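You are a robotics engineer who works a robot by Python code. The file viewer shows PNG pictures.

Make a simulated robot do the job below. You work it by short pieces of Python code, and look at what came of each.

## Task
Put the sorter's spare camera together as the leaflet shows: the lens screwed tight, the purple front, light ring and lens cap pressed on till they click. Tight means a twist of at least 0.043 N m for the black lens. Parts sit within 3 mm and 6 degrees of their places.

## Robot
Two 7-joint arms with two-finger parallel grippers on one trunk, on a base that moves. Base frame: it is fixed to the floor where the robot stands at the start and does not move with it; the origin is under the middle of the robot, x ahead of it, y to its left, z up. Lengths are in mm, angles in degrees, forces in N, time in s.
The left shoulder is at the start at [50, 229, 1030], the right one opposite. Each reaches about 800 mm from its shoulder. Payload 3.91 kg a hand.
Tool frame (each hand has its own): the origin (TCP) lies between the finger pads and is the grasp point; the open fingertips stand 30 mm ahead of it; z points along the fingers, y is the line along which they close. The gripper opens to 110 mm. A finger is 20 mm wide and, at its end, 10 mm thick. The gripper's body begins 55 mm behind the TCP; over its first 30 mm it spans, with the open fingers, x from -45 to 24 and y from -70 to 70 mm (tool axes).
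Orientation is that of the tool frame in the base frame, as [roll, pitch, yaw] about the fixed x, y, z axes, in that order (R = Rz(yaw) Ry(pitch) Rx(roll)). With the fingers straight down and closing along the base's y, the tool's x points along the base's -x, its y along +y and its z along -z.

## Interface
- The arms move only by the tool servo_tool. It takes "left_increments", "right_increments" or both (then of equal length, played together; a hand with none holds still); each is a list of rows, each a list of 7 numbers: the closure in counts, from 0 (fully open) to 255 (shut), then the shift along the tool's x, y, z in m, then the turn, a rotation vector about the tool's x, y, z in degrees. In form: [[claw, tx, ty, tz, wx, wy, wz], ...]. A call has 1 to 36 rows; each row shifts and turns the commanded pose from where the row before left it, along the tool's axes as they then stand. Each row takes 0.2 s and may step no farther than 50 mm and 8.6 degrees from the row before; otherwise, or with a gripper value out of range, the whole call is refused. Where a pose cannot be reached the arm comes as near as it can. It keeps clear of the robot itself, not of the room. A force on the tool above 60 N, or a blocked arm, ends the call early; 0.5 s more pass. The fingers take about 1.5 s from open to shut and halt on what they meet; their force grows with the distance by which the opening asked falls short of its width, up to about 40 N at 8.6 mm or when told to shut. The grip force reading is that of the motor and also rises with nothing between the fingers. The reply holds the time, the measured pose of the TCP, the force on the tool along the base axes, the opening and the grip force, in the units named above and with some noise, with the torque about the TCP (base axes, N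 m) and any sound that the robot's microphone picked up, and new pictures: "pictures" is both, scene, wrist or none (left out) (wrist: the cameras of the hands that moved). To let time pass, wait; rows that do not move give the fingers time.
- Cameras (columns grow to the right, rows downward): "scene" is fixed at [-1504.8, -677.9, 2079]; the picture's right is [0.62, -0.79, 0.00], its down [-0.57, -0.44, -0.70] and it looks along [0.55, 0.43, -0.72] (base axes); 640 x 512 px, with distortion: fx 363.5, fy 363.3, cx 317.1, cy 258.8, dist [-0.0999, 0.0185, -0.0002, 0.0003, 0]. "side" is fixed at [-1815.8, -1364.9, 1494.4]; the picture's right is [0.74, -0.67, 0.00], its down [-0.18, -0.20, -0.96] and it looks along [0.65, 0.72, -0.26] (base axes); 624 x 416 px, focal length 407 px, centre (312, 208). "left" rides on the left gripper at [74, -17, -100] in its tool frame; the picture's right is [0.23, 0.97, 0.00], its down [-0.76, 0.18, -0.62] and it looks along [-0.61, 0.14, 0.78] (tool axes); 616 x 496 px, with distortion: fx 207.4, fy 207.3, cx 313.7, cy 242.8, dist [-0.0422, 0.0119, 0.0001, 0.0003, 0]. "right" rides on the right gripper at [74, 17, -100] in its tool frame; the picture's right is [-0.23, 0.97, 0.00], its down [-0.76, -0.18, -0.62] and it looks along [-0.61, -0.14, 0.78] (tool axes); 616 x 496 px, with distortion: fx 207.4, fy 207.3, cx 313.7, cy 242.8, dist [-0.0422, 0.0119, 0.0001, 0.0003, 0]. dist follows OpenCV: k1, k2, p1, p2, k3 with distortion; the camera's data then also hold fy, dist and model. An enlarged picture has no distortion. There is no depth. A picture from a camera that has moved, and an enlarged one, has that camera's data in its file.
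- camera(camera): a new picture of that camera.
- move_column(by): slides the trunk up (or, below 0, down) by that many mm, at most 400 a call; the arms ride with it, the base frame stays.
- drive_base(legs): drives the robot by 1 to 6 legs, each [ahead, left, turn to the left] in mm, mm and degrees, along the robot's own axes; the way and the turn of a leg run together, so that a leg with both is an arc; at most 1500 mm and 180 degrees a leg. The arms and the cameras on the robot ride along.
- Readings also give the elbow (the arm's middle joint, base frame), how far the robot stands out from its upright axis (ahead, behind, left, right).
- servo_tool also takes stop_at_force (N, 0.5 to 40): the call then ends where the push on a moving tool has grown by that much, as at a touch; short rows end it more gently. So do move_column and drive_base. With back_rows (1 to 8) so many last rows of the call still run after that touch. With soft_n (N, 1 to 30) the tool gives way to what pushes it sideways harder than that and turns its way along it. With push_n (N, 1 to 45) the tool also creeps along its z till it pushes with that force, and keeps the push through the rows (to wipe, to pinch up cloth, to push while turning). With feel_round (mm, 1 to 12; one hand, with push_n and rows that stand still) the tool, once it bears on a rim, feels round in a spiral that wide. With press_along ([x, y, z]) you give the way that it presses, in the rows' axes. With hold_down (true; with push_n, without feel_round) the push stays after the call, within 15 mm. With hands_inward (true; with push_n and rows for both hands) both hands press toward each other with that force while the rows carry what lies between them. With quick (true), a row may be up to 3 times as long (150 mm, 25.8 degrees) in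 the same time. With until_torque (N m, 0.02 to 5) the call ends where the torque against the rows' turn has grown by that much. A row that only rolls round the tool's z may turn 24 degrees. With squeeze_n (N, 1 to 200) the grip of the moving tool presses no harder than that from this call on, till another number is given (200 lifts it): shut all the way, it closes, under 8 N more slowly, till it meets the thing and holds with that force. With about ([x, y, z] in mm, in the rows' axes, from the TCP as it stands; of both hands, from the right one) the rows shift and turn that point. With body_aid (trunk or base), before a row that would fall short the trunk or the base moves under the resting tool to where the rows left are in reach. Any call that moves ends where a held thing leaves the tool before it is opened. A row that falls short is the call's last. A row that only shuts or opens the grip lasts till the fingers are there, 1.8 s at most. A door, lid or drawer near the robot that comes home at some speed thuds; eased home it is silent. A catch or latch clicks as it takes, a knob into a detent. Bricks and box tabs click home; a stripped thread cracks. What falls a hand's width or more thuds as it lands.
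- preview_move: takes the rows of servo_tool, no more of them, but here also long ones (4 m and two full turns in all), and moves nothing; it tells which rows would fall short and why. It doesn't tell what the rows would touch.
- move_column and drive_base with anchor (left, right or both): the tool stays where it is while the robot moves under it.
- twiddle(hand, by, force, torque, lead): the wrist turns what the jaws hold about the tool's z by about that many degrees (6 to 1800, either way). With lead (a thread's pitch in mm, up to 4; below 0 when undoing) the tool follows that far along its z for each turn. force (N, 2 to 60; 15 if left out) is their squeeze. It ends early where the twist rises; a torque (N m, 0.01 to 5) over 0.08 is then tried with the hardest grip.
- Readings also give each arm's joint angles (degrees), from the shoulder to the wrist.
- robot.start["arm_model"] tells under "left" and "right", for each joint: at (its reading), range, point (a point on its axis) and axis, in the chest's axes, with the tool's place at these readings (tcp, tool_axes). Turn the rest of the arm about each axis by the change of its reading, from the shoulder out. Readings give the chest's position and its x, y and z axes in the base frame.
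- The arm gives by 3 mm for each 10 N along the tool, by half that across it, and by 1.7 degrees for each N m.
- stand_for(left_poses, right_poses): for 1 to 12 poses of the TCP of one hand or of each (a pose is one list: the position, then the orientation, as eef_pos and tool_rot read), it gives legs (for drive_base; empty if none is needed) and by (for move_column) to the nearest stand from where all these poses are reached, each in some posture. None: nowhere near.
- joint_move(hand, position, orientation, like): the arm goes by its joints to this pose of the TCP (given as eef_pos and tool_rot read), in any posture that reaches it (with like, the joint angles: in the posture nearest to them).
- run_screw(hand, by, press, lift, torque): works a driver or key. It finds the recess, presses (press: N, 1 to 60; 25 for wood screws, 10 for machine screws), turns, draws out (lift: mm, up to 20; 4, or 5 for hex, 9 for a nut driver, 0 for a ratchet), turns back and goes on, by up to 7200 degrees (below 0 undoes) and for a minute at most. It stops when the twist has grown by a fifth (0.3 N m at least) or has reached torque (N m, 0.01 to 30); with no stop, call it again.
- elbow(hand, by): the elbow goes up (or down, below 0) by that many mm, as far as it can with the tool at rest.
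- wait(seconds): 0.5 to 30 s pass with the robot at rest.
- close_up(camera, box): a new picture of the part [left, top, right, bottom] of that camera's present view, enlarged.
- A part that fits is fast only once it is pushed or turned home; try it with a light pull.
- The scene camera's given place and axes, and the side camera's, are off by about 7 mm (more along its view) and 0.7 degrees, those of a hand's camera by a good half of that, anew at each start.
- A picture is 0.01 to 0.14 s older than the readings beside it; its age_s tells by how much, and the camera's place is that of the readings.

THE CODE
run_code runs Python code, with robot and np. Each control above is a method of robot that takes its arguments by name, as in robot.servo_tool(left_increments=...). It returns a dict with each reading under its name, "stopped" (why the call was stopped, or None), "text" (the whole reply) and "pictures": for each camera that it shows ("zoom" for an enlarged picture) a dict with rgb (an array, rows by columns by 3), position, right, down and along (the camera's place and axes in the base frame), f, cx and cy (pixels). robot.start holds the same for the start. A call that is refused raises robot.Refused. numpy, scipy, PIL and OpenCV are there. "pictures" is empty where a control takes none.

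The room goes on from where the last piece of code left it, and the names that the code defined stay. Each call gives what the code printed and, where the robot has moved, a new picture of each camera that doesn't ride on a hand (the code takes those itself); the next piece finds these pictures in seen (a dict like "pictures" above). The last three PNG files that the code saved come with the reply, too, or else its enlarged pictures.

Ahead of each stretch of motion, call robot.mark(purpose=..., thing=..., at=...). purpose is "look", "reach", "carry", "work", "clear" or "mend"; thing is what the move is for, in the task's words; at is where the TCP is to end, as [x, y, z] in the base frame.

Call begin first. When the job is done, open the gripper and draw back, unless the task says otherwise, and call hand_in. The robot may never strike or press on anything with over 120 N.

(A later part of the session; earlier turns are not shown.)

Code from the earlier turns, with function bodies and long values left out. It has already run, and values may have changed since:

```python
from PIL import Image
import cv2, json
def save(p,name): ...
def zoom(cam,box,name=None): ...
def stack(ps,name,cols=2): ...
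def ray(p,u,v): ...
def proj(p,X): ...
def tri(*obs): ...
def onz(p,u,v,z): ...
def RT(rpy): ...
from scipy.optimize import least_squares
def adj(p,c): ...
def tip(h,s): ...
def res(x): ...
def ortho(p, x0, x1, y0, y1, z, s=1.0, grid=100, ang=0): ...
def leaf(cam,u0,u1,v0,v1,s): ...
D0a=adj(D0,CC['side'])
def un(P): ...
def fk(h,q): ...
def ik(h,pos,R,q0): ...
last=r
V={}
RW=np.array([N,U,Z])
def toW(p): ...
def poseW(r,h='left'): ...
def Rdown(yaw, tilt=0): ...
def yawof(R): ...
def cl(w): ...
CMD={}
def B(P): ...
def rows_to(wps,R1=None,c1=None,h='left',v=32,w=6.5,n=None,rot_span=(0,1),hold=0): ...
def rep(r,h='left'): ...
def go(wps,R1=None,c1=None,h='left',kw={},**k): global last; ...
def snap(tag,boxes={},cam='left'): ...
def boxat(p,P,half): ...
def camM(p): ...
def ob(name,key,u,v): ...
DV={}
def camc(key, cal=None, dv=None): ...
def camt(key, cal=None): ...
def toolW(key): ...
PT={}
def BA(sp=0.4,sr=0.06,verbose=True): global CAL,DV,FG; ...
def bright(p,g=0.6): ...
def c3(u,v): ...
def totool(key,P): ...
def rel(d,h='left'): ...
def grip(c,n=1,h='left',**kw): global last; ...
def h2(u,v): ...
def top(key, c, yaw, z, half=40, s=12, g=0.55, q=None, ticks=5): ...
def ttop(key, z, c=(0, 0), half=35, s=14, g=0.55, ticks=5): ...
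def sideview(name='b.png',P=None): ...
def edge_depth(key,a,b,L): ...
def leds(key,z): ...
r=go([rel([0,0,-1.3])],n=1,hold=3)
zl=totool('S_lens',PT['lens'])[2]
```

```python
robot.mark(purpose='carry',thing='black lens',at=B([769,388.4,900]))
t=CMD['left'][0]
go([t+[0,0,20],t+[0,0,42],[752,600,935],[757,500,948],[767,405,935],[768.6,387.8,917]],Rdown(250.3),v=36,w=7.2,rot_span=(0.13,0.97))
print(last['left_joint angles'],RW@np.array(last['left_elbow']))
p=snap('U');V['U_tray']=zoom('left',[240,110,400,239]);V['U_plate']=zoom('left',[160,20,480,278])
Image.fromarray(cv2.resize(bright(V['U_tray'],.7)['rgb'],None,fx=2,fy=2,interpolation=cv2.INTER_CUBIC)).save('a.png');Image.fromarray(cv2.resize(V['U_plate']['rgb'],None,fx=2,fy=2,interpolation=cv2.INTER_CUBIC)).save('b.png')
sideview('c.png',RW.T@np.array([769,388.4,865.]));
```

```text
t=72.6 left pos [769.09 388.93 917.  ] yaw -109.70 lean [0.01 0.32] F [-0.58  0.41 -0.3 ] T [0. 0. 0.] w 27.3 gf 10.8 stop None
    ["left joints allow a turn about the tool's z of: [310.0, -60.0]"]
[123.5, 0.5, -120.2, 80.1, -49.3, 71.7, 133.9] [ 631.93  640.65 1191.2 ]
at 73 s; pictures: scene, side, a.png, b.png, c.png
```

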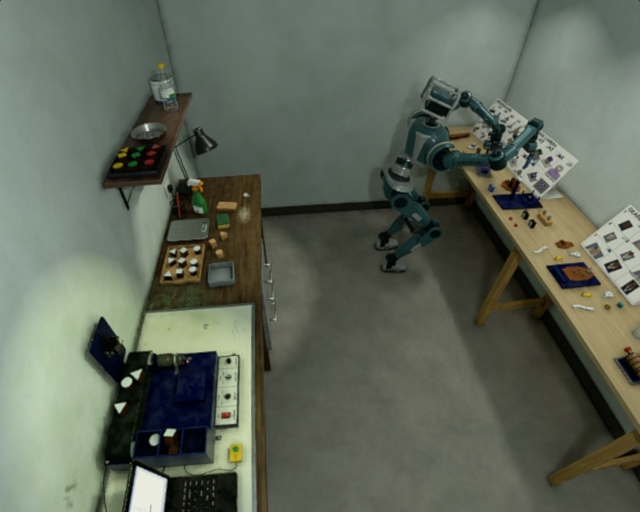

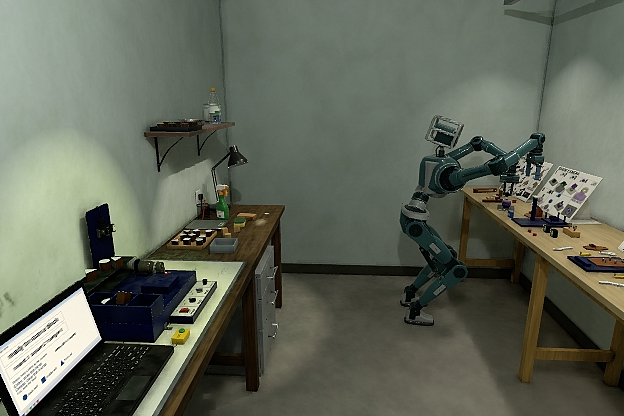

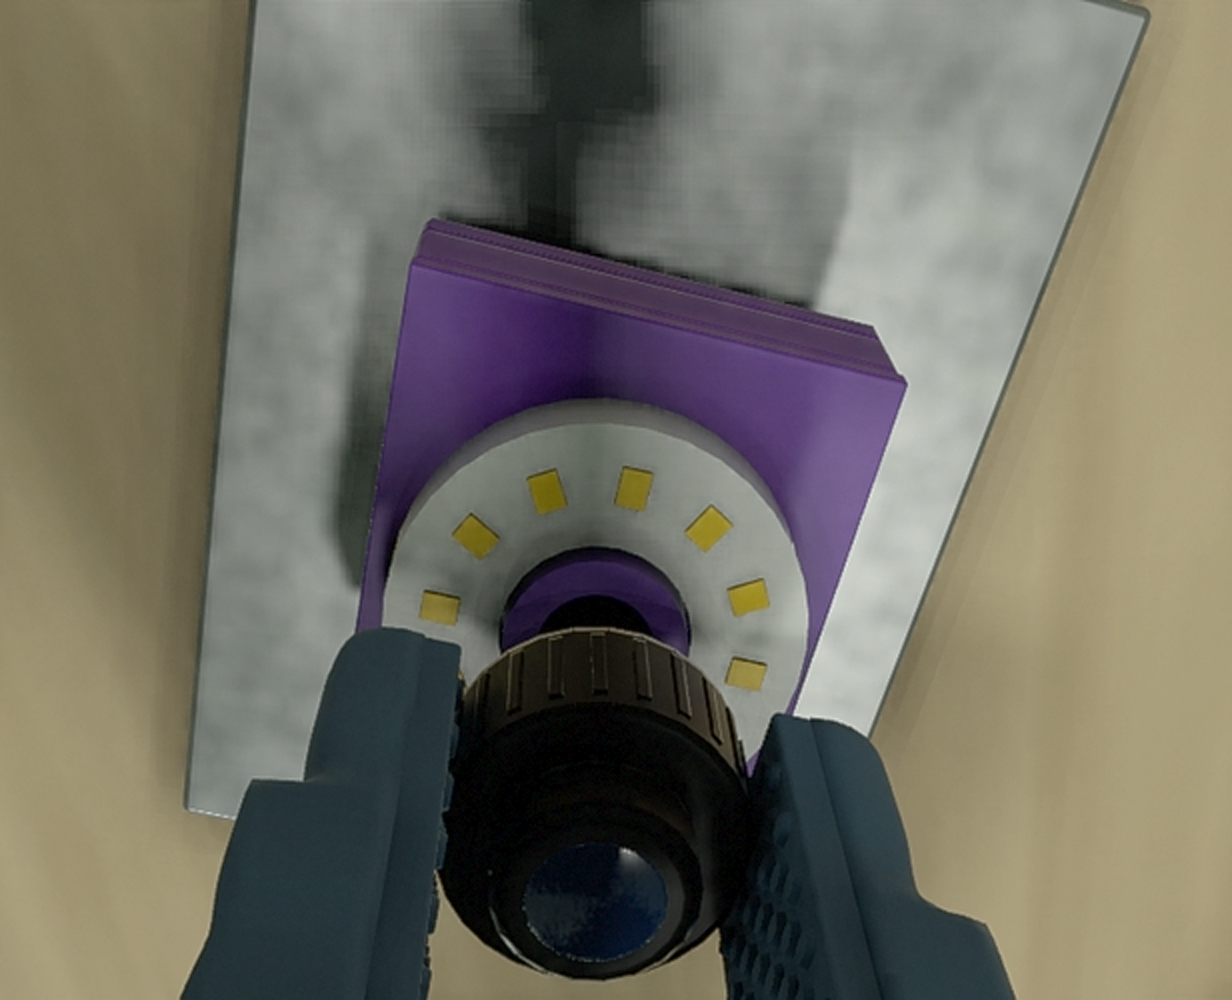

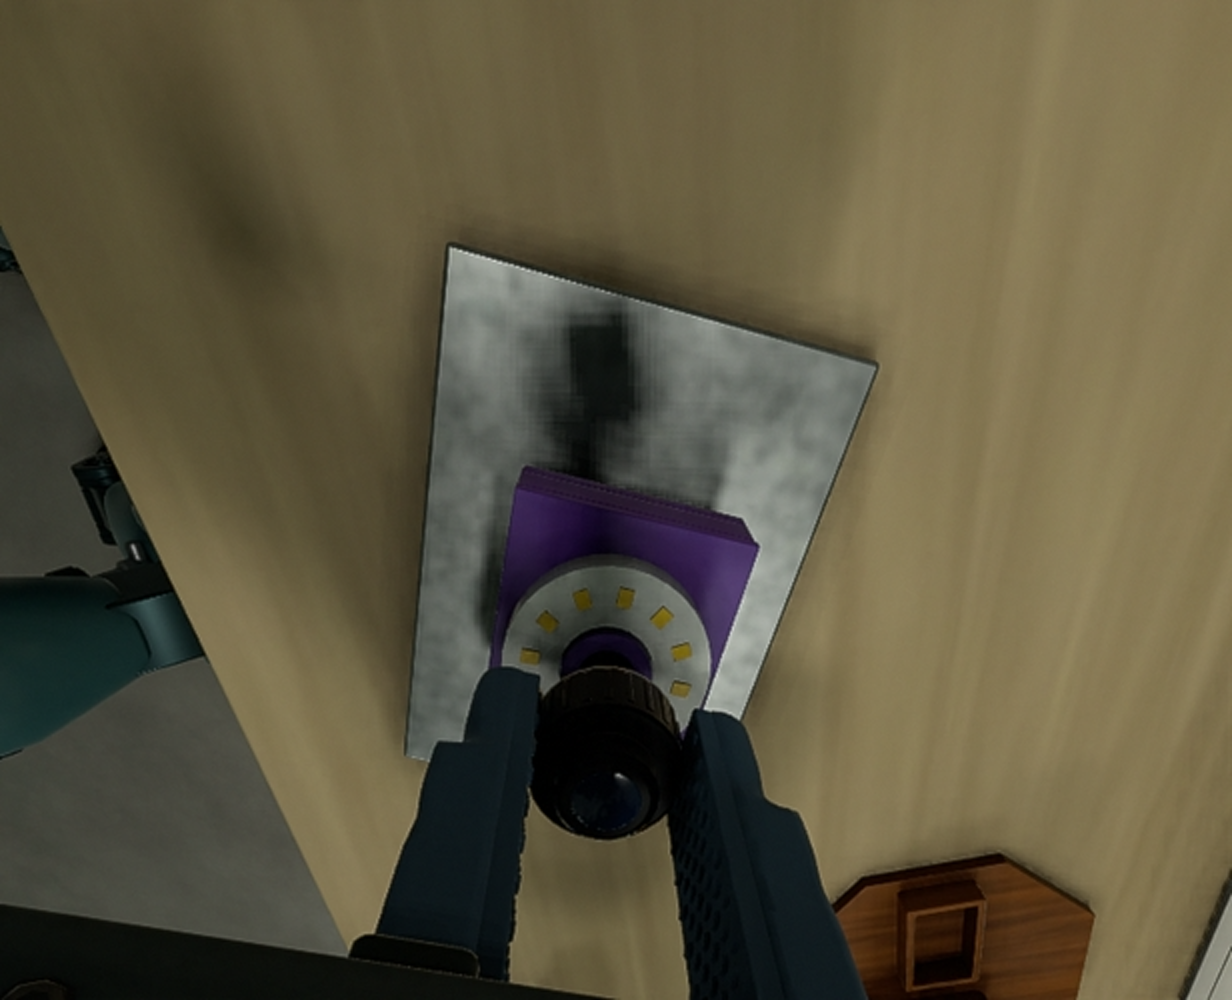

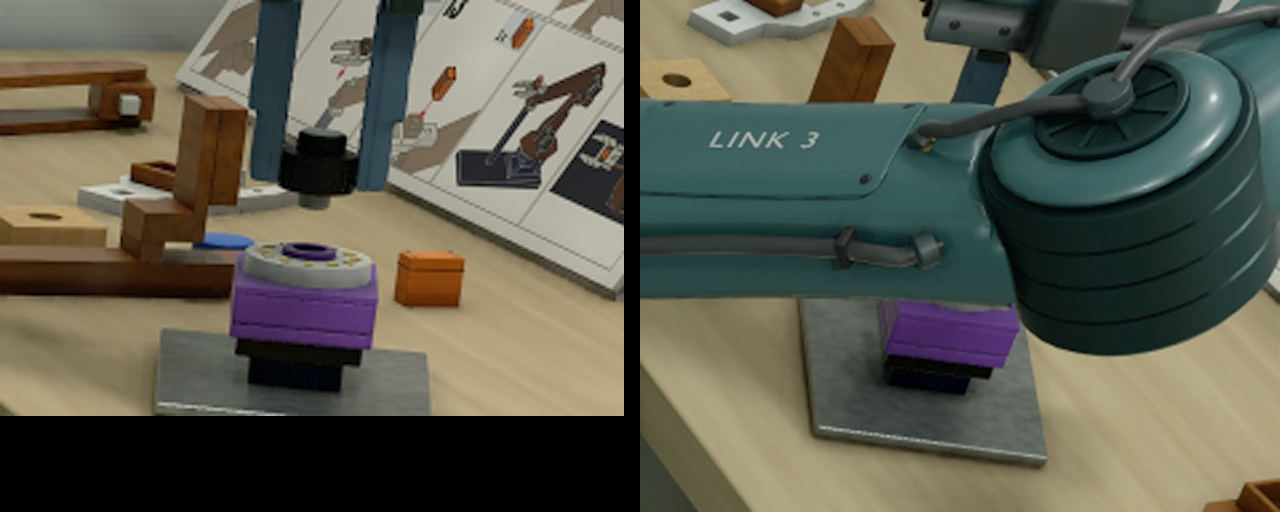

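```python
for n,a in [('pl_nr',(448,245)),('pl_fr',(879,366)),('pl_nl',(405,756))]: ob(n,'U_plate',*h2(*a))
ob('q_nr','U_tray',*h2(410,266));ob('q_fr','U_tray',*h2(907,384))
BA(sp=0.9,verbose=False);print(DV['U'])
for n in['q_nr','q_fr','q_nl']:print(n,PT[n],totool('U_tray',PT[n]))
print('plate c',np.mean([totool('U_tray',PT[n]) for n in['pl_fr','pl_fl','pl_nl','pl_nr']],axis=0),'tray c',np.mean([totool('U_tray',PT[n]) for n in['tr_fr','tr_fl','tr_nl','tr_nr']],axis=0))
A_,B_,e=edge_depth('U_tray',h2(410,266),h2(907,384),51.6);cq=(A_+B_)/2-30.9*np.array([e[1],-e[0],0]);print(A_,B_,cq)
def leds2(key,z):
    q=camt(key);im=V[key]['rgb'].astype(int);m=((im[...,0]-im[...,2]>0.45*im[...,0])&(im[...,1]>0.7*im[...,0])&(im[...,0]>25)).astype(np.uint8)
    n,lab,stt,cen=cv2.connectedComponentsWithStats(m);P=[]
    for i in range(1,n):
        if 150<stt[i,4]<1200:
            X=onz(q,*cen[i],z)
            if 14<np.hypot(X[0],X[1])<20:P.append(X[:2])
    P=np.array(P);a=np.round(np.degrees(np.arctan2(P[:,1],P[:,0]))/30)*30;Q=np.exp(1j*np.radians(a));Pc=P[:,0]+1j*P[:,1]
    s=np.linalg.lstsq(np.c_[np.ones(len(Q)),Q],Pc,rcond=None)[0];return len(P),np.array([s[0].real,s[0].imag]),abs(s[1]),np.degrees(np.angle(s[1]))
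for z in(58,59,60):print(z,leds2('U_tray',z))
Image.fromarray(np.hstack([ttop('U_tray',57,half=25,s=14),ttop('U_tray',9.5,half=25,s=14),ttop('U_tray',32.8,half=25,s=14)])).save('a.png')
```

```text
CAL [-3.53 -1.22  0.78  0.05 -0.17  0.15] sd [0.56 0.33 0.94 0.1  0.14 0.1 ] FG [ 9.84  1.13 29.96] fres [ 0.   0.2 -0.1 -0.6 -0.3 -0.3 -0.3  0.4  0.2 -0.4  0.   0.2  0.2  0.5]
[ 0.33  0.17 -0.08  0.   -0.    0.01]
q_nr [754.5  425.81 849.67] [ 30.64 -25.46  66.37]
q_fr [802.71 408.8  849.28] [31.05 25.67 66.64]
q_nl [733.57 368.75 851.7 ] [-30.15 -25.74  64.61]
plate c [  0.44   0.5  109.41] tray c [ 0.27  0.95 83.31]
[ 30.26 -25.53  68.02] [30.69 26.07 68.02] [-0.42  0.53 68.02]
58 (7, array([0.48, 0.2 ]), np.float64(16.86966251291329), np.float64(-0.09318126455355409))
59 (7, array([0.03, 0.32]), np.float64(16.977166554138005), np.float64(-0.09318126455354524))
60 (7, array([-0.41,  0.44]), np.float64(17.08467059536272), np.float64(-0.09318126455355227))
at 73 s; pictures: none, as the robot has not moved
```

```python
q=camt('U_tray');print('lens top',onz(q,*h2(596,902),9.5))
go([rel([0.4,0.4,7]),rel([0.4,0.4,13])],n=3)
go([rel([0,0,12])],n=10,kw=dict(stop_at_force=3))
p=snap('V');V['V_tray']=zoom('left',[240,120,400,249])
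Image.fromarray(cv2.resize(bright(V['V_tray'],.7)['rgb'],None,fx=2,fy=2,interpolation=cv2.INTER_CUBIC)).save('a.png')
sideview('c.png',RW.T@np.array([769,388.4,865.]));
```

```text
lens top [-0.48 -0.02  9.5 ]
t=73.5 left pos [769.61 388.31 903.9 ] yaw -110.00 lean [-0.06  0.13] F [-0.36  0.34 -0.4 ] T [-0.02 -0.02  0.03] w 27.3 gf 10.1 stop None
    ["left joints allow a turn about the tool's z of: [310.0, -60.0]"]
t=75.7 left pos [769.3  389.01 897.7 ] yaw -109.90 lean [0.07 0.19] F [0.2  0.36 0.9 ] T [ 0.   -0.01 -0.03] w 27.3 gf 9.7 stop stopped in row 9 (left hand): the force on the tool changed by as much as was asked; the commanded pose now lies on the row's line, as far along as the tool got
    ["left joints allow a turn about the tool's z of: [310.0, -60.0]", "stopped in row 9 (left hand): the force on the tool changed by as much as was asked; the commanded pose now lies on the row's line, as far along as the tool got"]
at 76 s; pictures: scene, side, a.png, c.png
```

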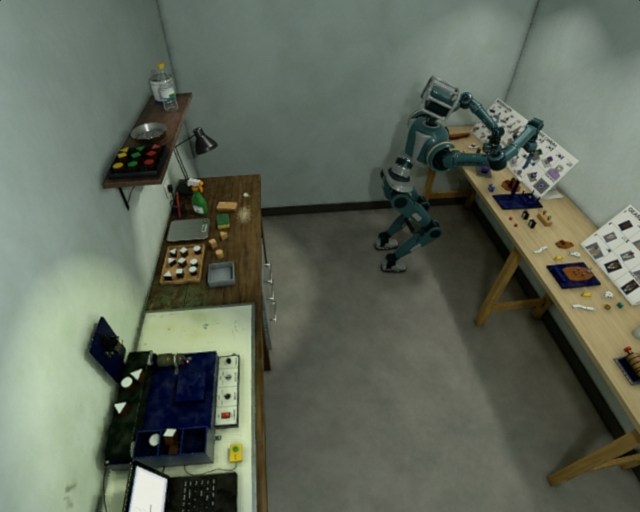

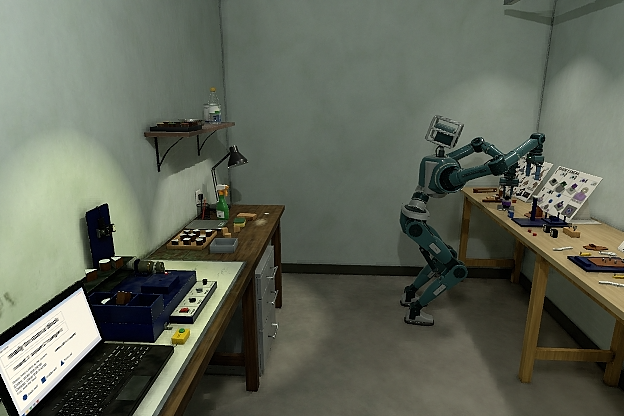

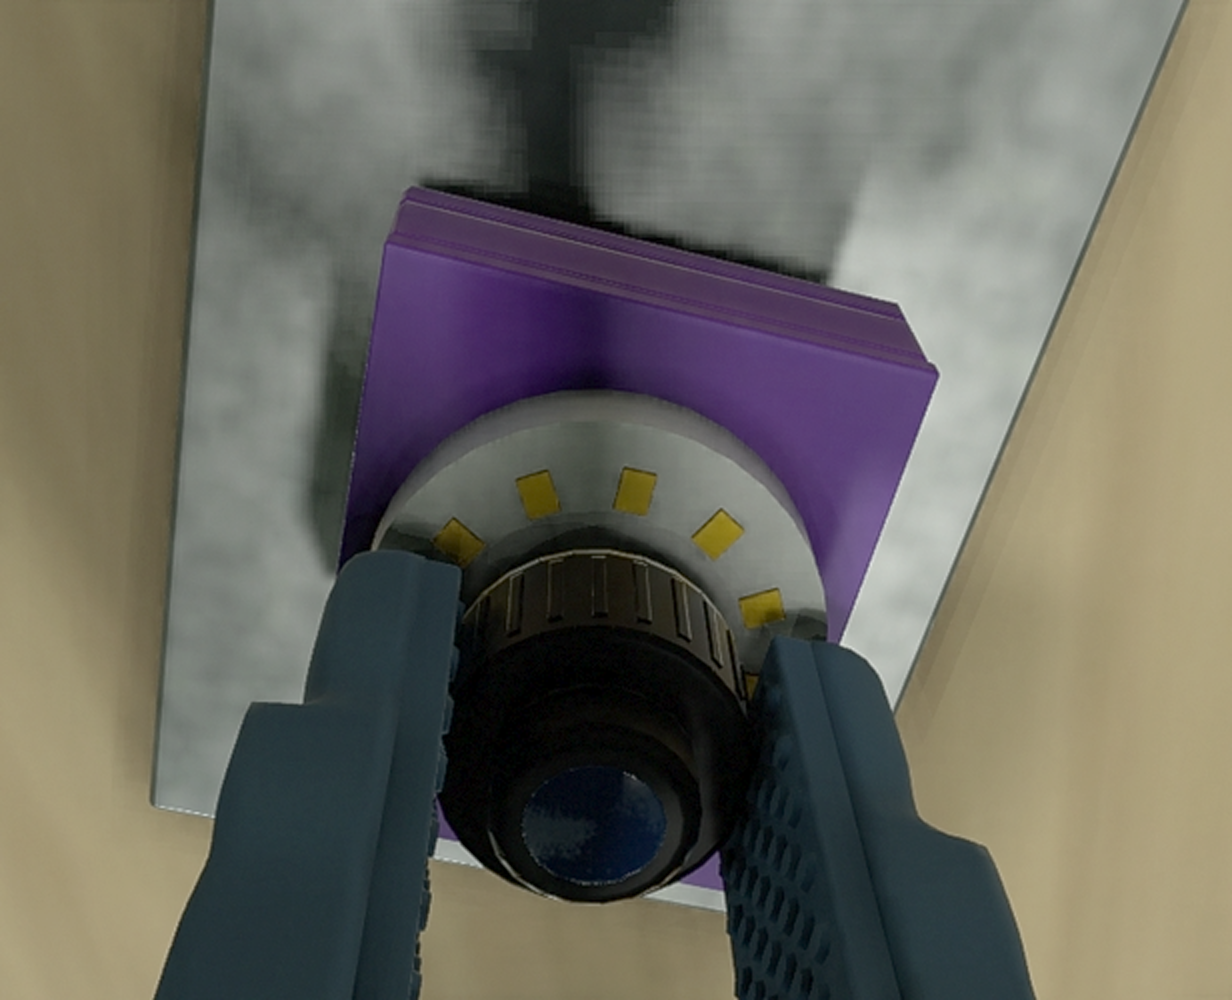

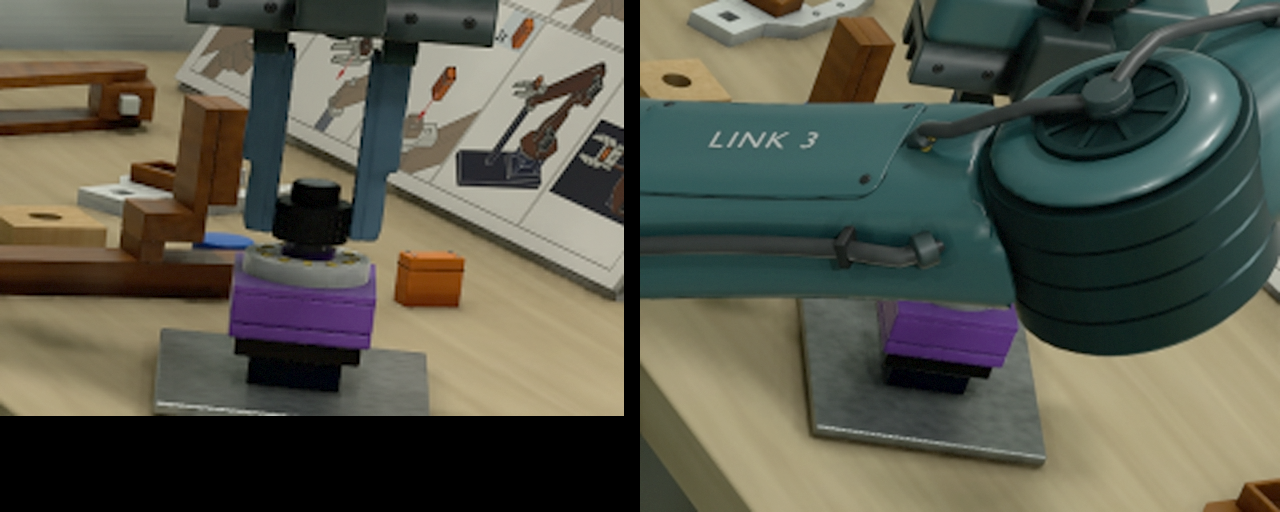

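```python
A_,B_,e=edge_depth('V_tray',h2(384,243),h2(938,375),51.6);cq=(A_+B_)/2-30.9*np.array([e[1],-e[0],0]);print(cq)
robot.mark(purpose='work',thing='black lens',at=B([769.3,389,893]))
def resync(r,c=None,h='left'):
    t,R=poseW(r,h);CMD[h]=[t,R,CMD[h][2] if c is None else c]
rows=[[255,0,0,0,0,0,a] for a in [0,5,10]+[14]*18+[10,6,3]]
print(sum(x[6] for x in rows))
r=robot.servo_tool(left_increments=rows,push_n=3,until_torque=0.045,about=[-0.5,0,0]);last=r;rep(r);resync(r)
print(r['left_joint angles'])
p=snap('W');V['W_tray']=zoom('left',[240,120,400,249])
Image.fromarray(cv2.resize(bright(V['W_tray'],.7)['rgb'],None,fx=2,fy=2,interpolation=cv2.INTER_CUBIC)).save('a.png')
sideview('c.png',RW.T@np.array([769,388.4,865.]));
```

```text
[-0.47 -0.27 47.24]
286
t=80.9 left pos [768.09 389.19 897.2 ] yaw -36.10 lean [0.07 0.44] F [-2.43  0.77  1.5 ] T [-0.02  0.04  0.04] w 27.3 gf 10.2 stop None
    ["left joints allow a turn about the tool's z of: [30.0, -340.0]"]
[99.6, 6.7, -91.8, 81.0, -80.1, 91.0, -141.5]
at 81 s; pictures: scene, side, a.png, c.png
```

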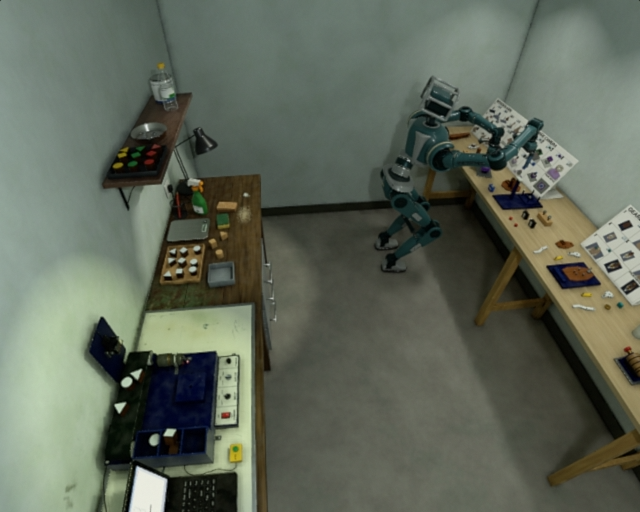

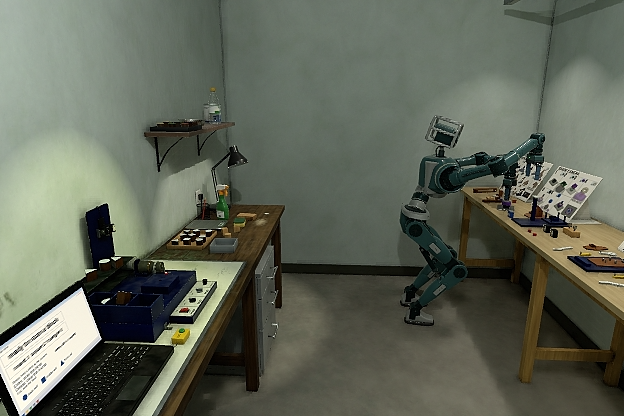

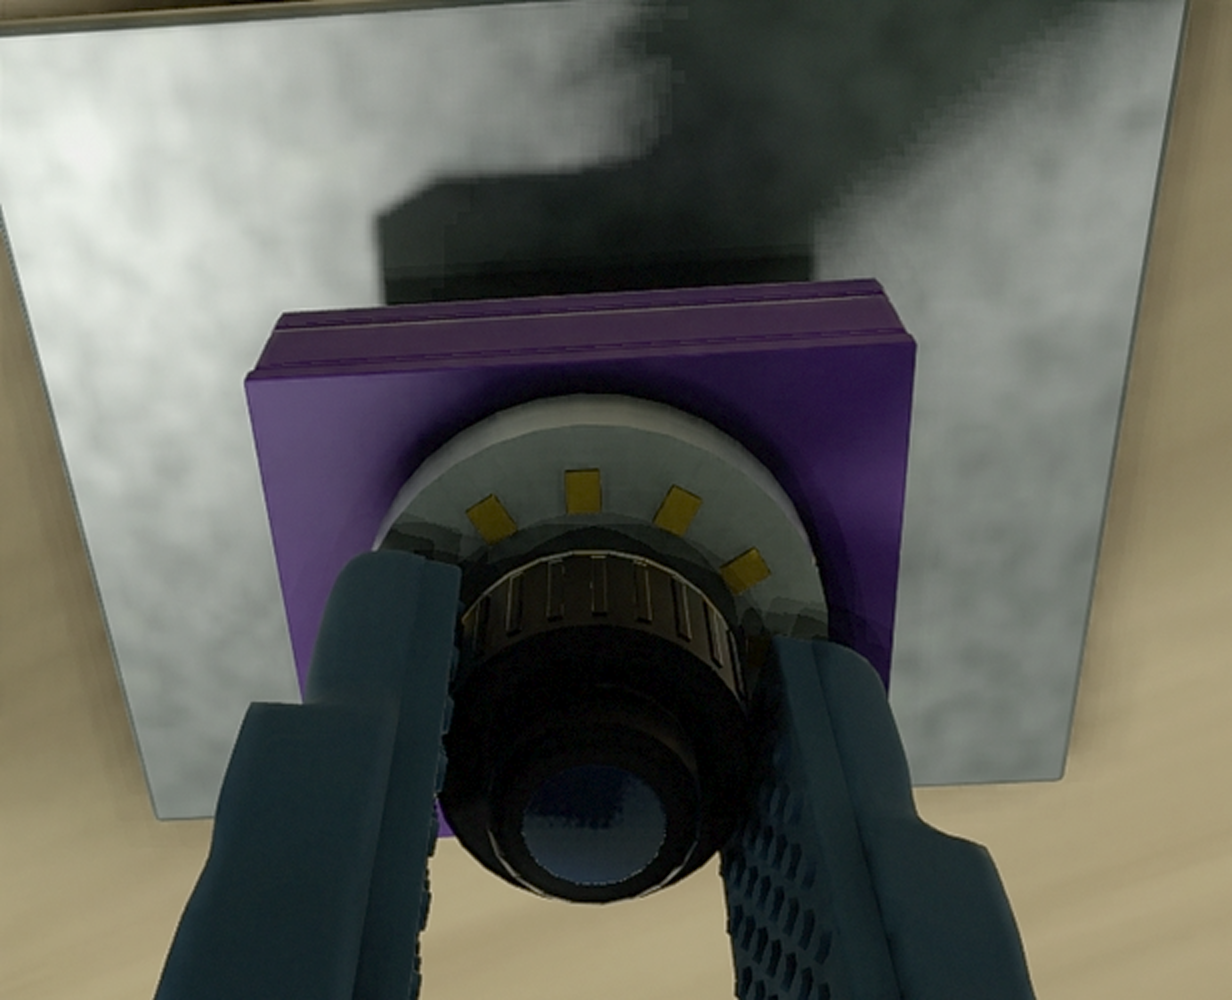

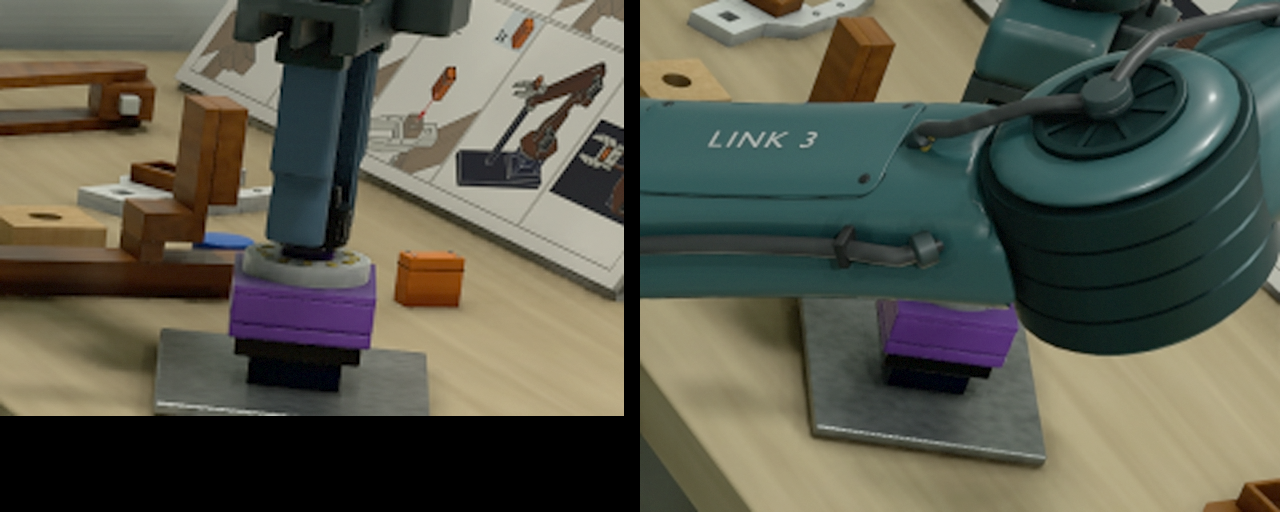

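```python
A_,B_,e=edge_depth('W_tray',h2(246,381),h2(916,343),61.9);cq=(A_+B_)/2-25.7*np.array([e[1],-e[0],0]);print(cq,np.degrees(np.arctan2(e[0],e[1])))
def ledfit(key,z0,rot):
    q=camt(key);im=V[key]['rgb'].astype(int);m=((im[...,0]-im[...,2]>0.45*im[...,0])&(im[...,1]>0.7*im[...,0])&(im[...,0]>14)).astype(np.uint8)
    n,lab,stt,cen=cv2.connectedComponentsWithStats(m);return [(cen[i].round(1),stt[i,4],onz(q,*cen[i],z0)) for i in range(1,n) if 150<stt[i,4]<1200]
# ring's near rim in both pictures: its radial place in the picture tells the height
for k in['V_tray','W_tray']:
    q=camt(k);out=[]
    for a in(-20,0,20):
        rr=np.arange(19,30,0.02);P=np.c_[-0.5+rr*np.cos(np.radians(a)),rr*np.sin(np.radians(a)),np.full(len(rr),39.)]
        uv=proj(q,P).astype(np.float32);im=cv2.GaussianBlur(V[k]['rgb'].astype(np.float32),(0,0),1);g=cv2.remap(im,uv[None,:,0],uv[None,:,1],cv2.INTER_LINEAR)[0]
        s=g[:,1]/(g[:,2]+1);out.append(rr[np.argmin(np.gradient(s))])
    print(k,out)
a=zoom('side',[508,189,520,201]);
u,v=proj(D0a,RW.T@np.array([769,388.4,862.]))[0];a=zoom('side',[int(u-6),int(v-4),int(u+6),int(v+4)]);Image.fromarray(cv2.resize(bright(a,.5)['rgb'],None,fx=2,fy=2,interpolation=cv2.INTER_CUBIC)).save('a.png')
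R2=robot.camera(camera='right')['pictures']['right'];b=zoom('right',boxat(R2,[769,388,860],52));save(bright(b,.6),'b.png')
```

```text
[-0.71  0.05 47.85] 16.20142351574865
V_tray [np.float64(26.219999999999846), np.float64(19.0), np.float64(24.999999999999872)]
W_tray [np.float64(25.879999999999853), np.float64(25.659999999999858), np.float64(24.879999999999875)]
at 81 s; pictures: a.png, b.png
```

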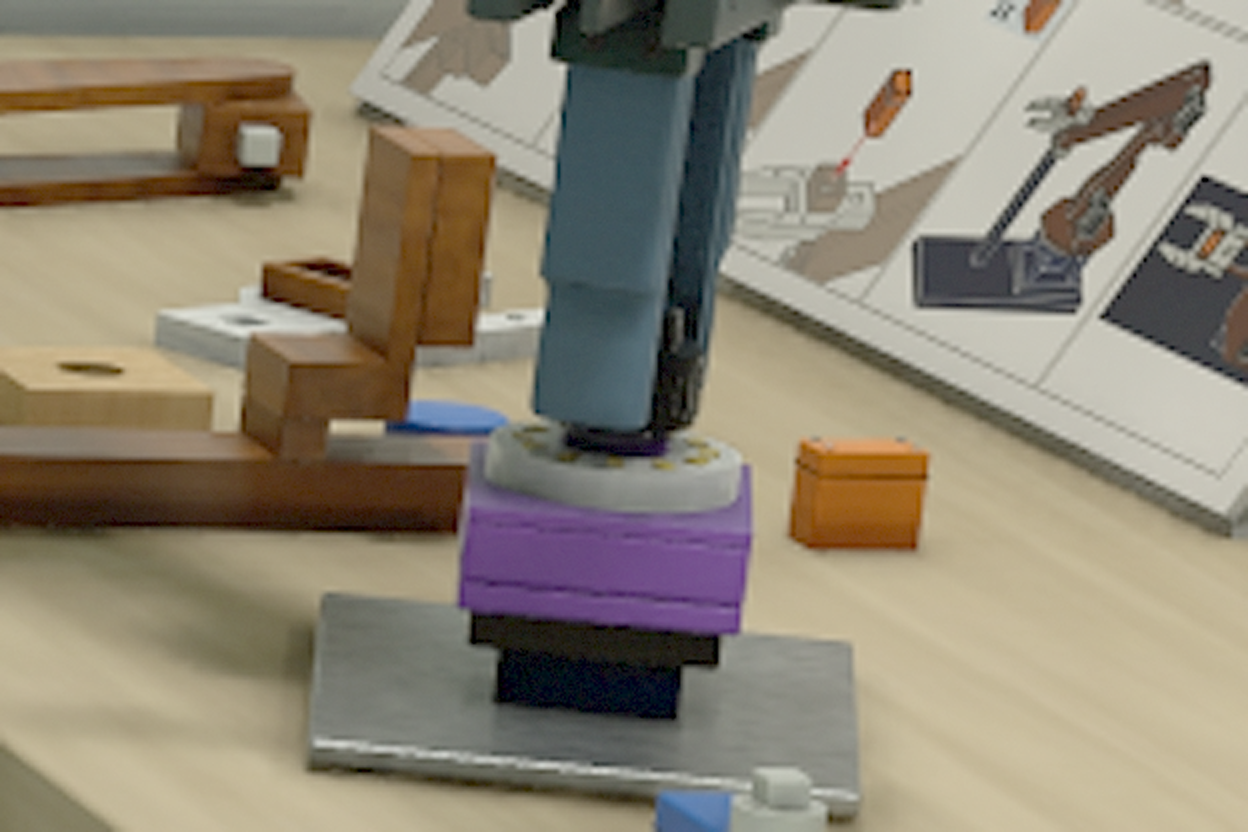

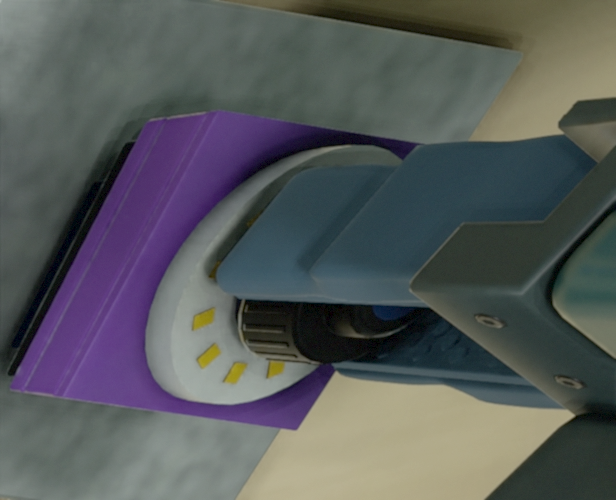

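```python
r=go([rel([0,0,-2.0])],n=2,hold=3);print(r.get('left_mean force'))
```

```text
t=81.9 left pos [769.78 389.38 896.2 ] yaw -35.80 lean [0.07 0.44] F [-0.13 -0.43 -2.5 ] T [-0.01  0.05  0.  ] w 27.3 gf 10.0 stop None
    ["left joints allow a turn about the tool's z of: [30.0, -340.0]"]
[-0.84, 1.57, -2.37]
at 82 s; pictures: scene, side
```

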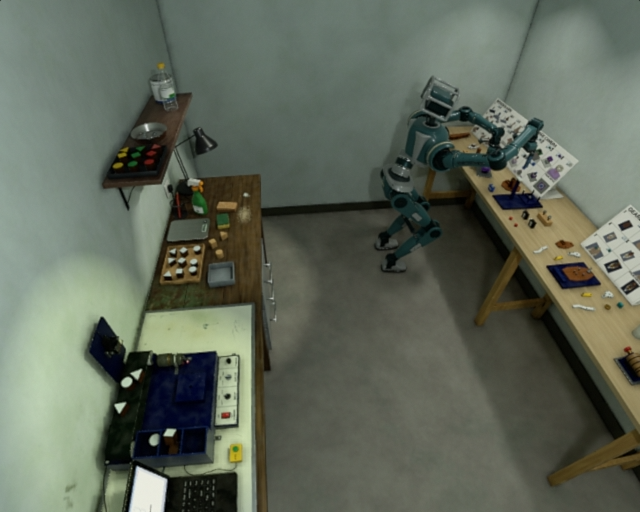

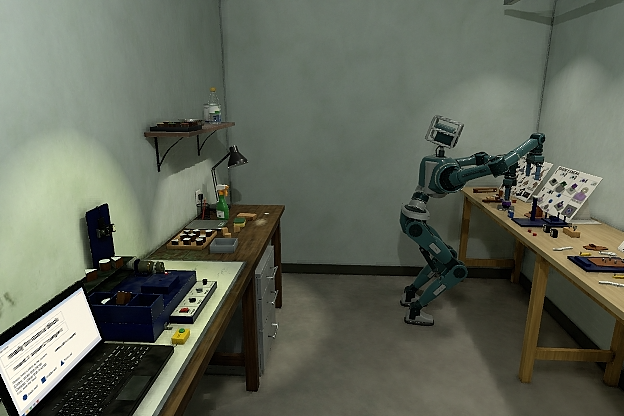

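```python
grip(cl(36),1)
go([rel([-0.4,0,1.0])],Rdown(55),n=12)
r=robot.twiddle(hand='left',by=720,force=10,torque=0.06,lead=1.0);last=r;rep(r);resync(r,cl(r['left_gripper_width']))
p=snap('X');V['X_tray']=zoom('left',[240,120,400,249])
Image.fromarray(cv2.resize(bright(V['X_tray'],.7)['rgb'],None,fx=2,fy=2,interpolation=cv2.INTER_CUBIC)).save('a.png')
def sidez(name='b.png'):
    u,v=proj(D0a,RW.T@np.array([769,388.4,862.]))[0];a=zoom('side',[int(u-6),int(v-4),int(u+6),int(v+4)]);Image.fromarray(cv2.resize(bright(a,.5)['rgb'],None,fx=2,fy=2,interpolation=cv2.INTER_CUBIC)).save(name);return a
sidez();
```

```text
t=82.5 left pos [769.32 388.45 897.6 ] yaw -35.70 lean [-0.05  0.28] F [0.14 0.   0.2 ] T [ 0.03 -0.01 -0.01] w 36.2 gf 0.0 stop None
    ["left joints allow a turn about the tool's z of: [30.0, -340.0]"]
t=85.3 left pos [768.6  388.71 896.7 ] yaw 55.30 lean [-0.11 -0.16] F [-0.84 -0.17 -0.5 ] T [0.01 0.   0.03] w 36.2 gf 0.0 stop None
    ["left joints allow a turn about the tool's z of: [120.0, -250.0]"]
t=132.1 left pos [769.75 388.18 891.9 ] yaw 54.50 lean [-0.31 -0.27] F [ 0.64 -0.19  0.2 ] T [ 0.01 -0.02  0.01] w 42.2 gf 0.0 stop None
    ['fingers rolled: 720.0', 'strokes: 6']
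at 132 s; pictures: scene, side, a.png, b.png
```

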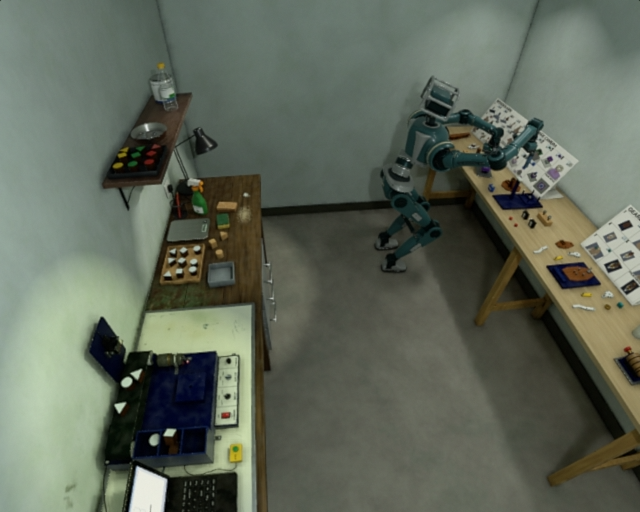

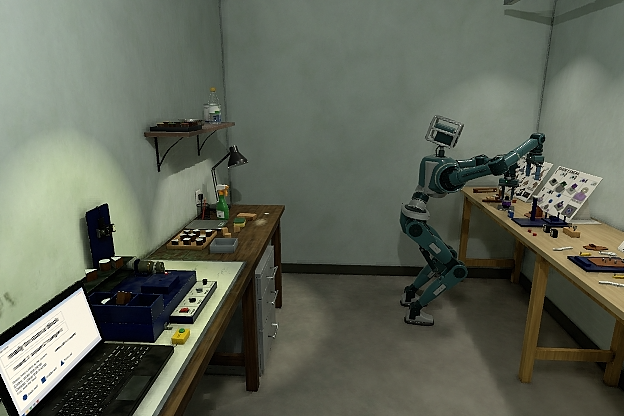

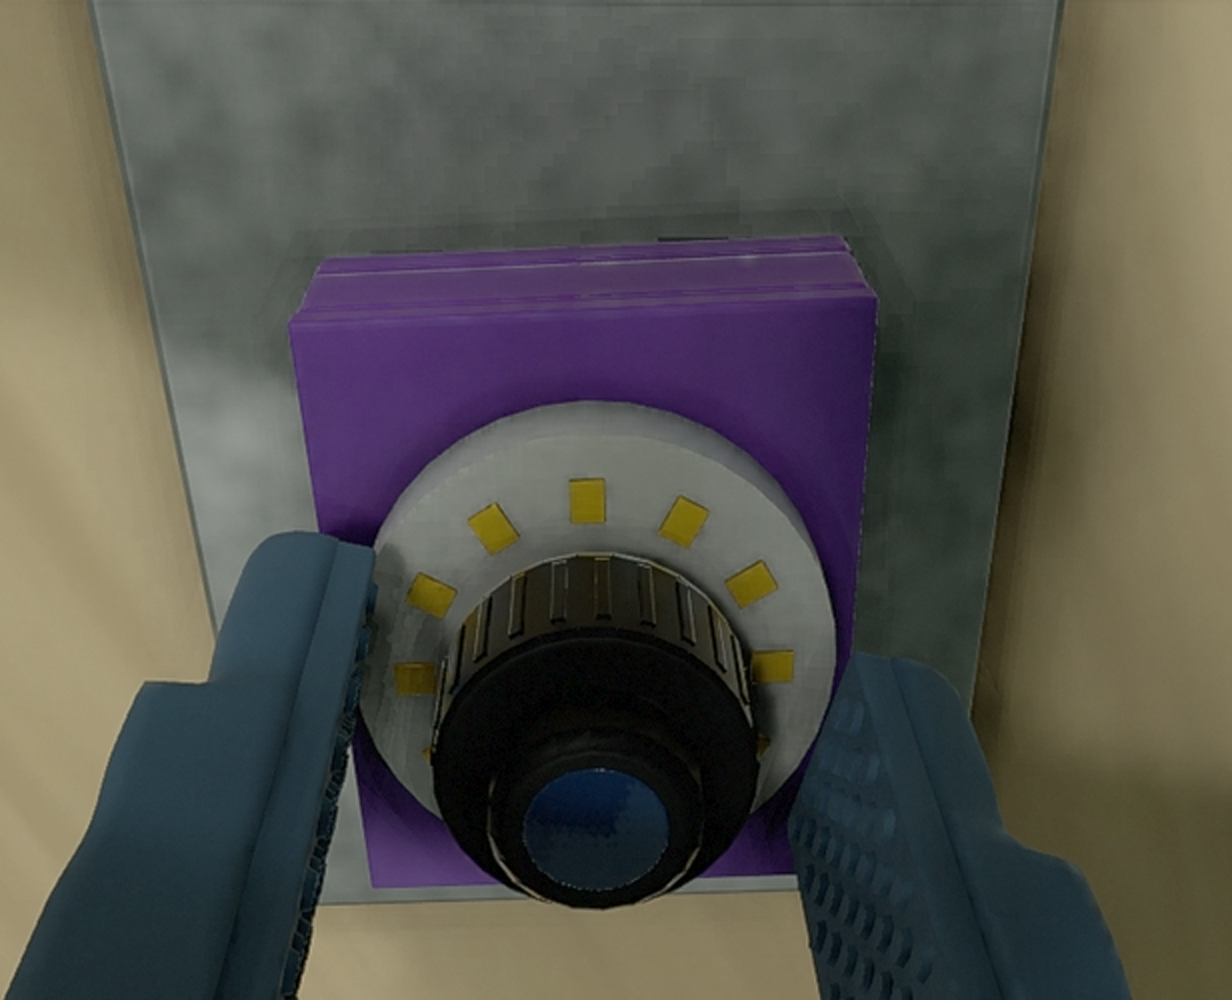

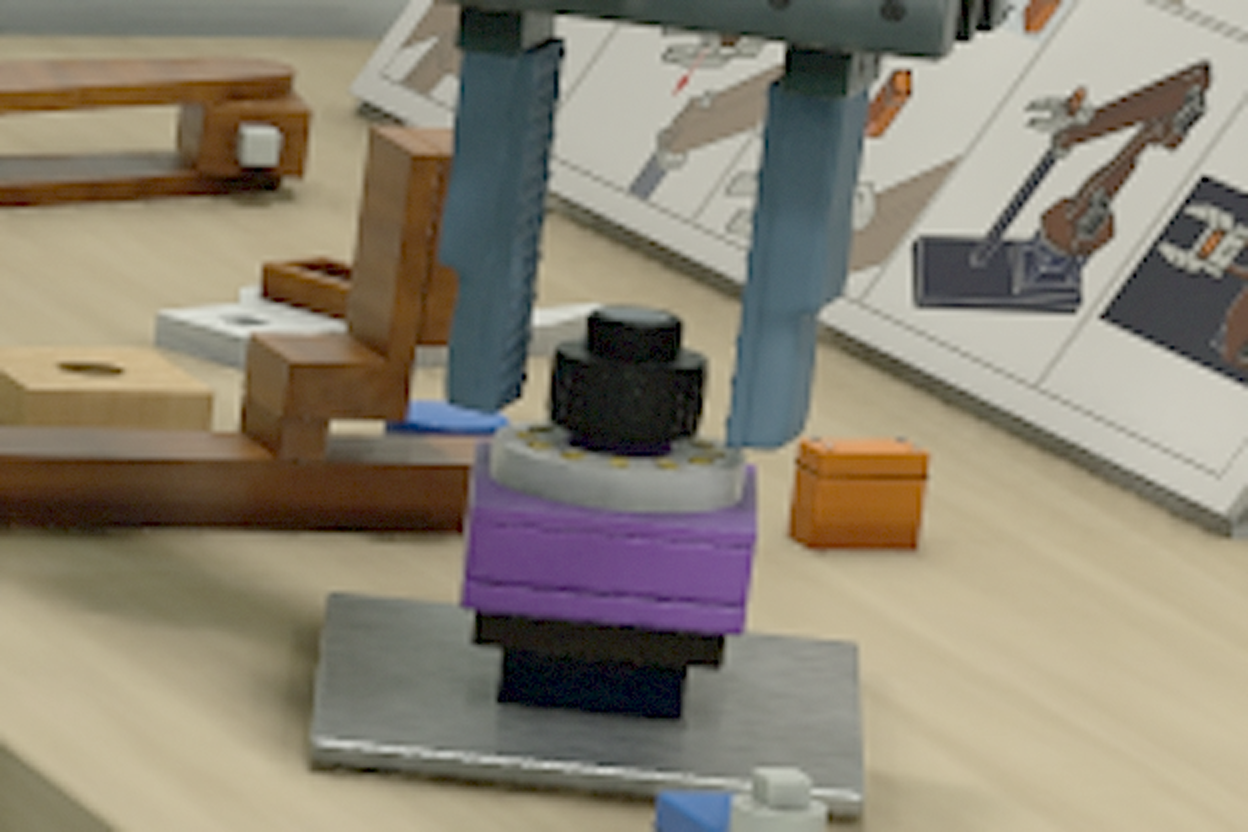

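```python
print(last['text'])
A_,B_,e=edge_depth('X_tray',h2(289,325),h2(877,299),51.6);cq=(A_+B_)/2-30.9*np.array([e[1],-e[0],0]);print(cq,np.degrees(np.arctan2(e[0],e[1])))
def glass(key,z):
    q=camt(key);im=cv2.GaussianBlur(V[key]['rgb'].astype(np.float32),(0,0),1.2)
    m=(im[...,2]>im[...,0]*1.35+1.5).astype(np.uint8);c=proj(q,[0,0,z])[0].astype(int)
    m=cv2.morphologyEx(m,cv2.MORPH_CLOSE,np.ones((5,5),np.uint8));n,lab=cv2.connectedComponents(m);m=(lab==lab[c[1],c[0]]).astype(np.uint8)
    cn=max(cv2.findContours(m,cv2.RETR_EXTERNAL,cv2.CHAIN_APPROX_NONE)[0],key=len)[:,0]
    P=np.array([onz(q,*x,z)[:2] for x in cn.astype(float)]);s=least_squares(lambda x:np.linalg.norm(P-x[:2],axis=1)-x[2],[0,0,6],loss='soft_l1',f_scale=.05);return s.x
for k in['T_lens','V_tray','W_tray','X_tray']:print(k,glass(k,9.5))
print(ledfit('X_tray',35,0))
Image.fromarray(np.hstack([ttop('X_tray',9.5,half=25,s=12),ttop('X_tray',cq[2]-8.9,half=25,s=12)])).save('a.png')
```

```text
time: 132.1
left_eef_pos: [809.9, -295.4, 891.9]
left_tool_rot: [-179.6, -0.1, -172.3]
left_ft_force: [0.3, -0.6, 0.2]
left_mean force: [0.18, -0.04, 0.16]
left_wrist_torque: [-0.01, -0.02, 0.01]
left_gripper_width: 42.2
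left_grasp_force: 0.0
left_joint angles: [95.2, 6.9, -86.7, 81.6, -85.5, 94.2, -50.2]
left_elbow: [952.7, -31.8, 1054.8]
right_eef_pos: [608.8, -498.3, 1084.7]
right_tool_rot: [179.9, 0.0, 133.0]
right_ft_force: [0.6, -0.5, 0.1]
right_mean force: [0.05, 0.09, -0.06]
right_wrist_torque: [-0.03, -0.01, 0.01]
right_gripper_width: 109.9
right_grasp_force: 0.1
right_joint angles: [122.0, 50.1, -92.2, 79.5, -72.8, 115.4, -147.0]
right_elbow: [354.7, -412.1, 1138.5]
trunk travel left (down, up): [-248.0, 255.0]
robot x, y, heading: [529.8, 64.7, -47.5]
stands out: [515.0, 295.0, 303.0, 515.0]
chest position: [527.8, 65.4, 1028.2]
chest axes: [[0.6812, -0.7321, 0.0], [0.7321, 0.6812, 0.0], [0.0, 0.0, 1.0]]
fingers rolled: 720.0
strokes: 6
[-0.1   0.02 43.32] 15.447170088620439
T_lens [-0.69  0.01  6.16]
V_tray [-0.6  -0.13  5.92]
W_tray [-0.62 -0.15  5.96]
X_tray [-0.88  0.08  6.2 ]
[(array([293.5, 250.1]), np.int32(408), array([16.41, -4.57, 35.  ])), (array([341.3, 260.6]), np.int32(407), array([16.42,  4.26, 35.  ])), (array([246.3, 264.1]), np.int32(400), array([ 11.92, -12.24,  35.  ])), (array([375.3, 291.8]), np.int32(377), array([12.01, 11.99, 35.  ])), (array([264.6, 298.5]), np.int32(221), array([ 6.09, -7.62, 35.  ])), (array([214.9, 297.5]), np.int32(379), array([  4.22, -16.63,  35.  ])), (array([386.2, 332.4]), np.int32(332), array([ 4.45, 16.5 , 35.  ])), (array([207.4, 338.8]), np.int32(350), array([ -4.6 , -16.58,  35.  ]))]
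at 132 s; pictures: a.png
```

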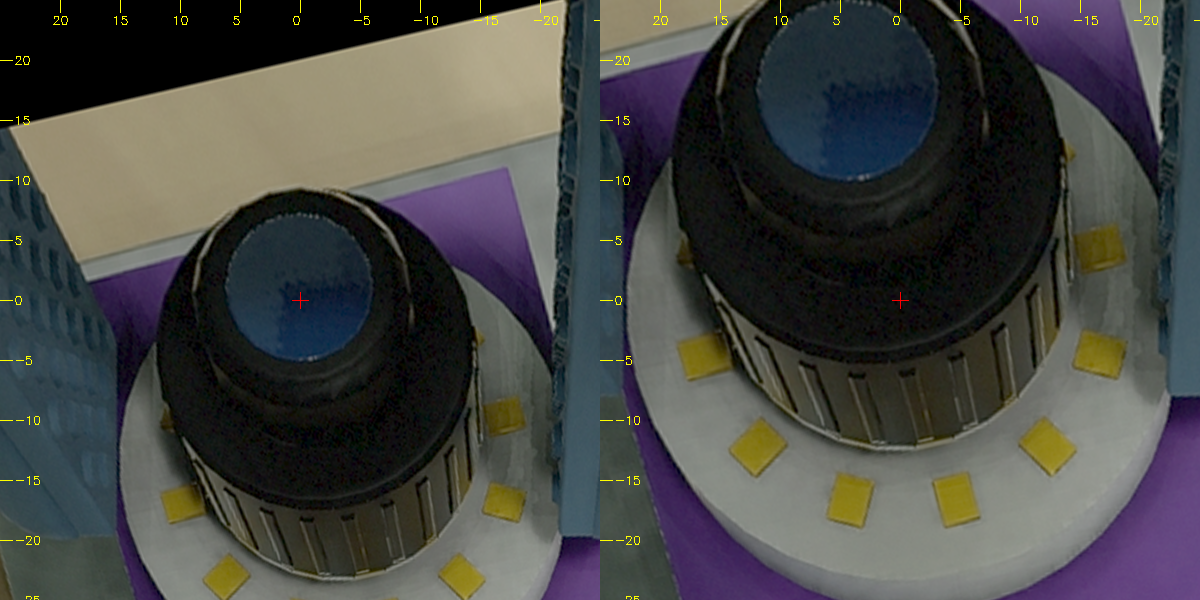

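```python
r=robot.twiddle(hand='left',by=480,force=10,torque=0.06,lead=1.0);last=r;rep(r);resync(r,cl(r['left_gripper_width']))
p=snap('Y');V['Y_tray']=zoom('left',[240,120,400,249])
Image.fromarray(cv2.resize(bright(V['Y_tray'],.7)['rgb'],None,fx=2,fy=2,interpolation=cv2.INTER_CUBIC)).save('a.png')
sidez();
```

```text
t=167.0 left pos [768.75 388.57 892.3 ] yaw 40.10 lean [-0.31 -0.26] F [ 0.56  0.3  -0.2 ] T [0.01 0.01 0.  ] w 42.2 gf 0.1 stop the twist at the wrist rose to the torque asked for
    ['fingers rolled: 411.0', 'strokes: 5', 'stopped: the twist at the wrist rose to the torque asked for']
at 167 s; pictures: scene, side, a.png, b.png
```

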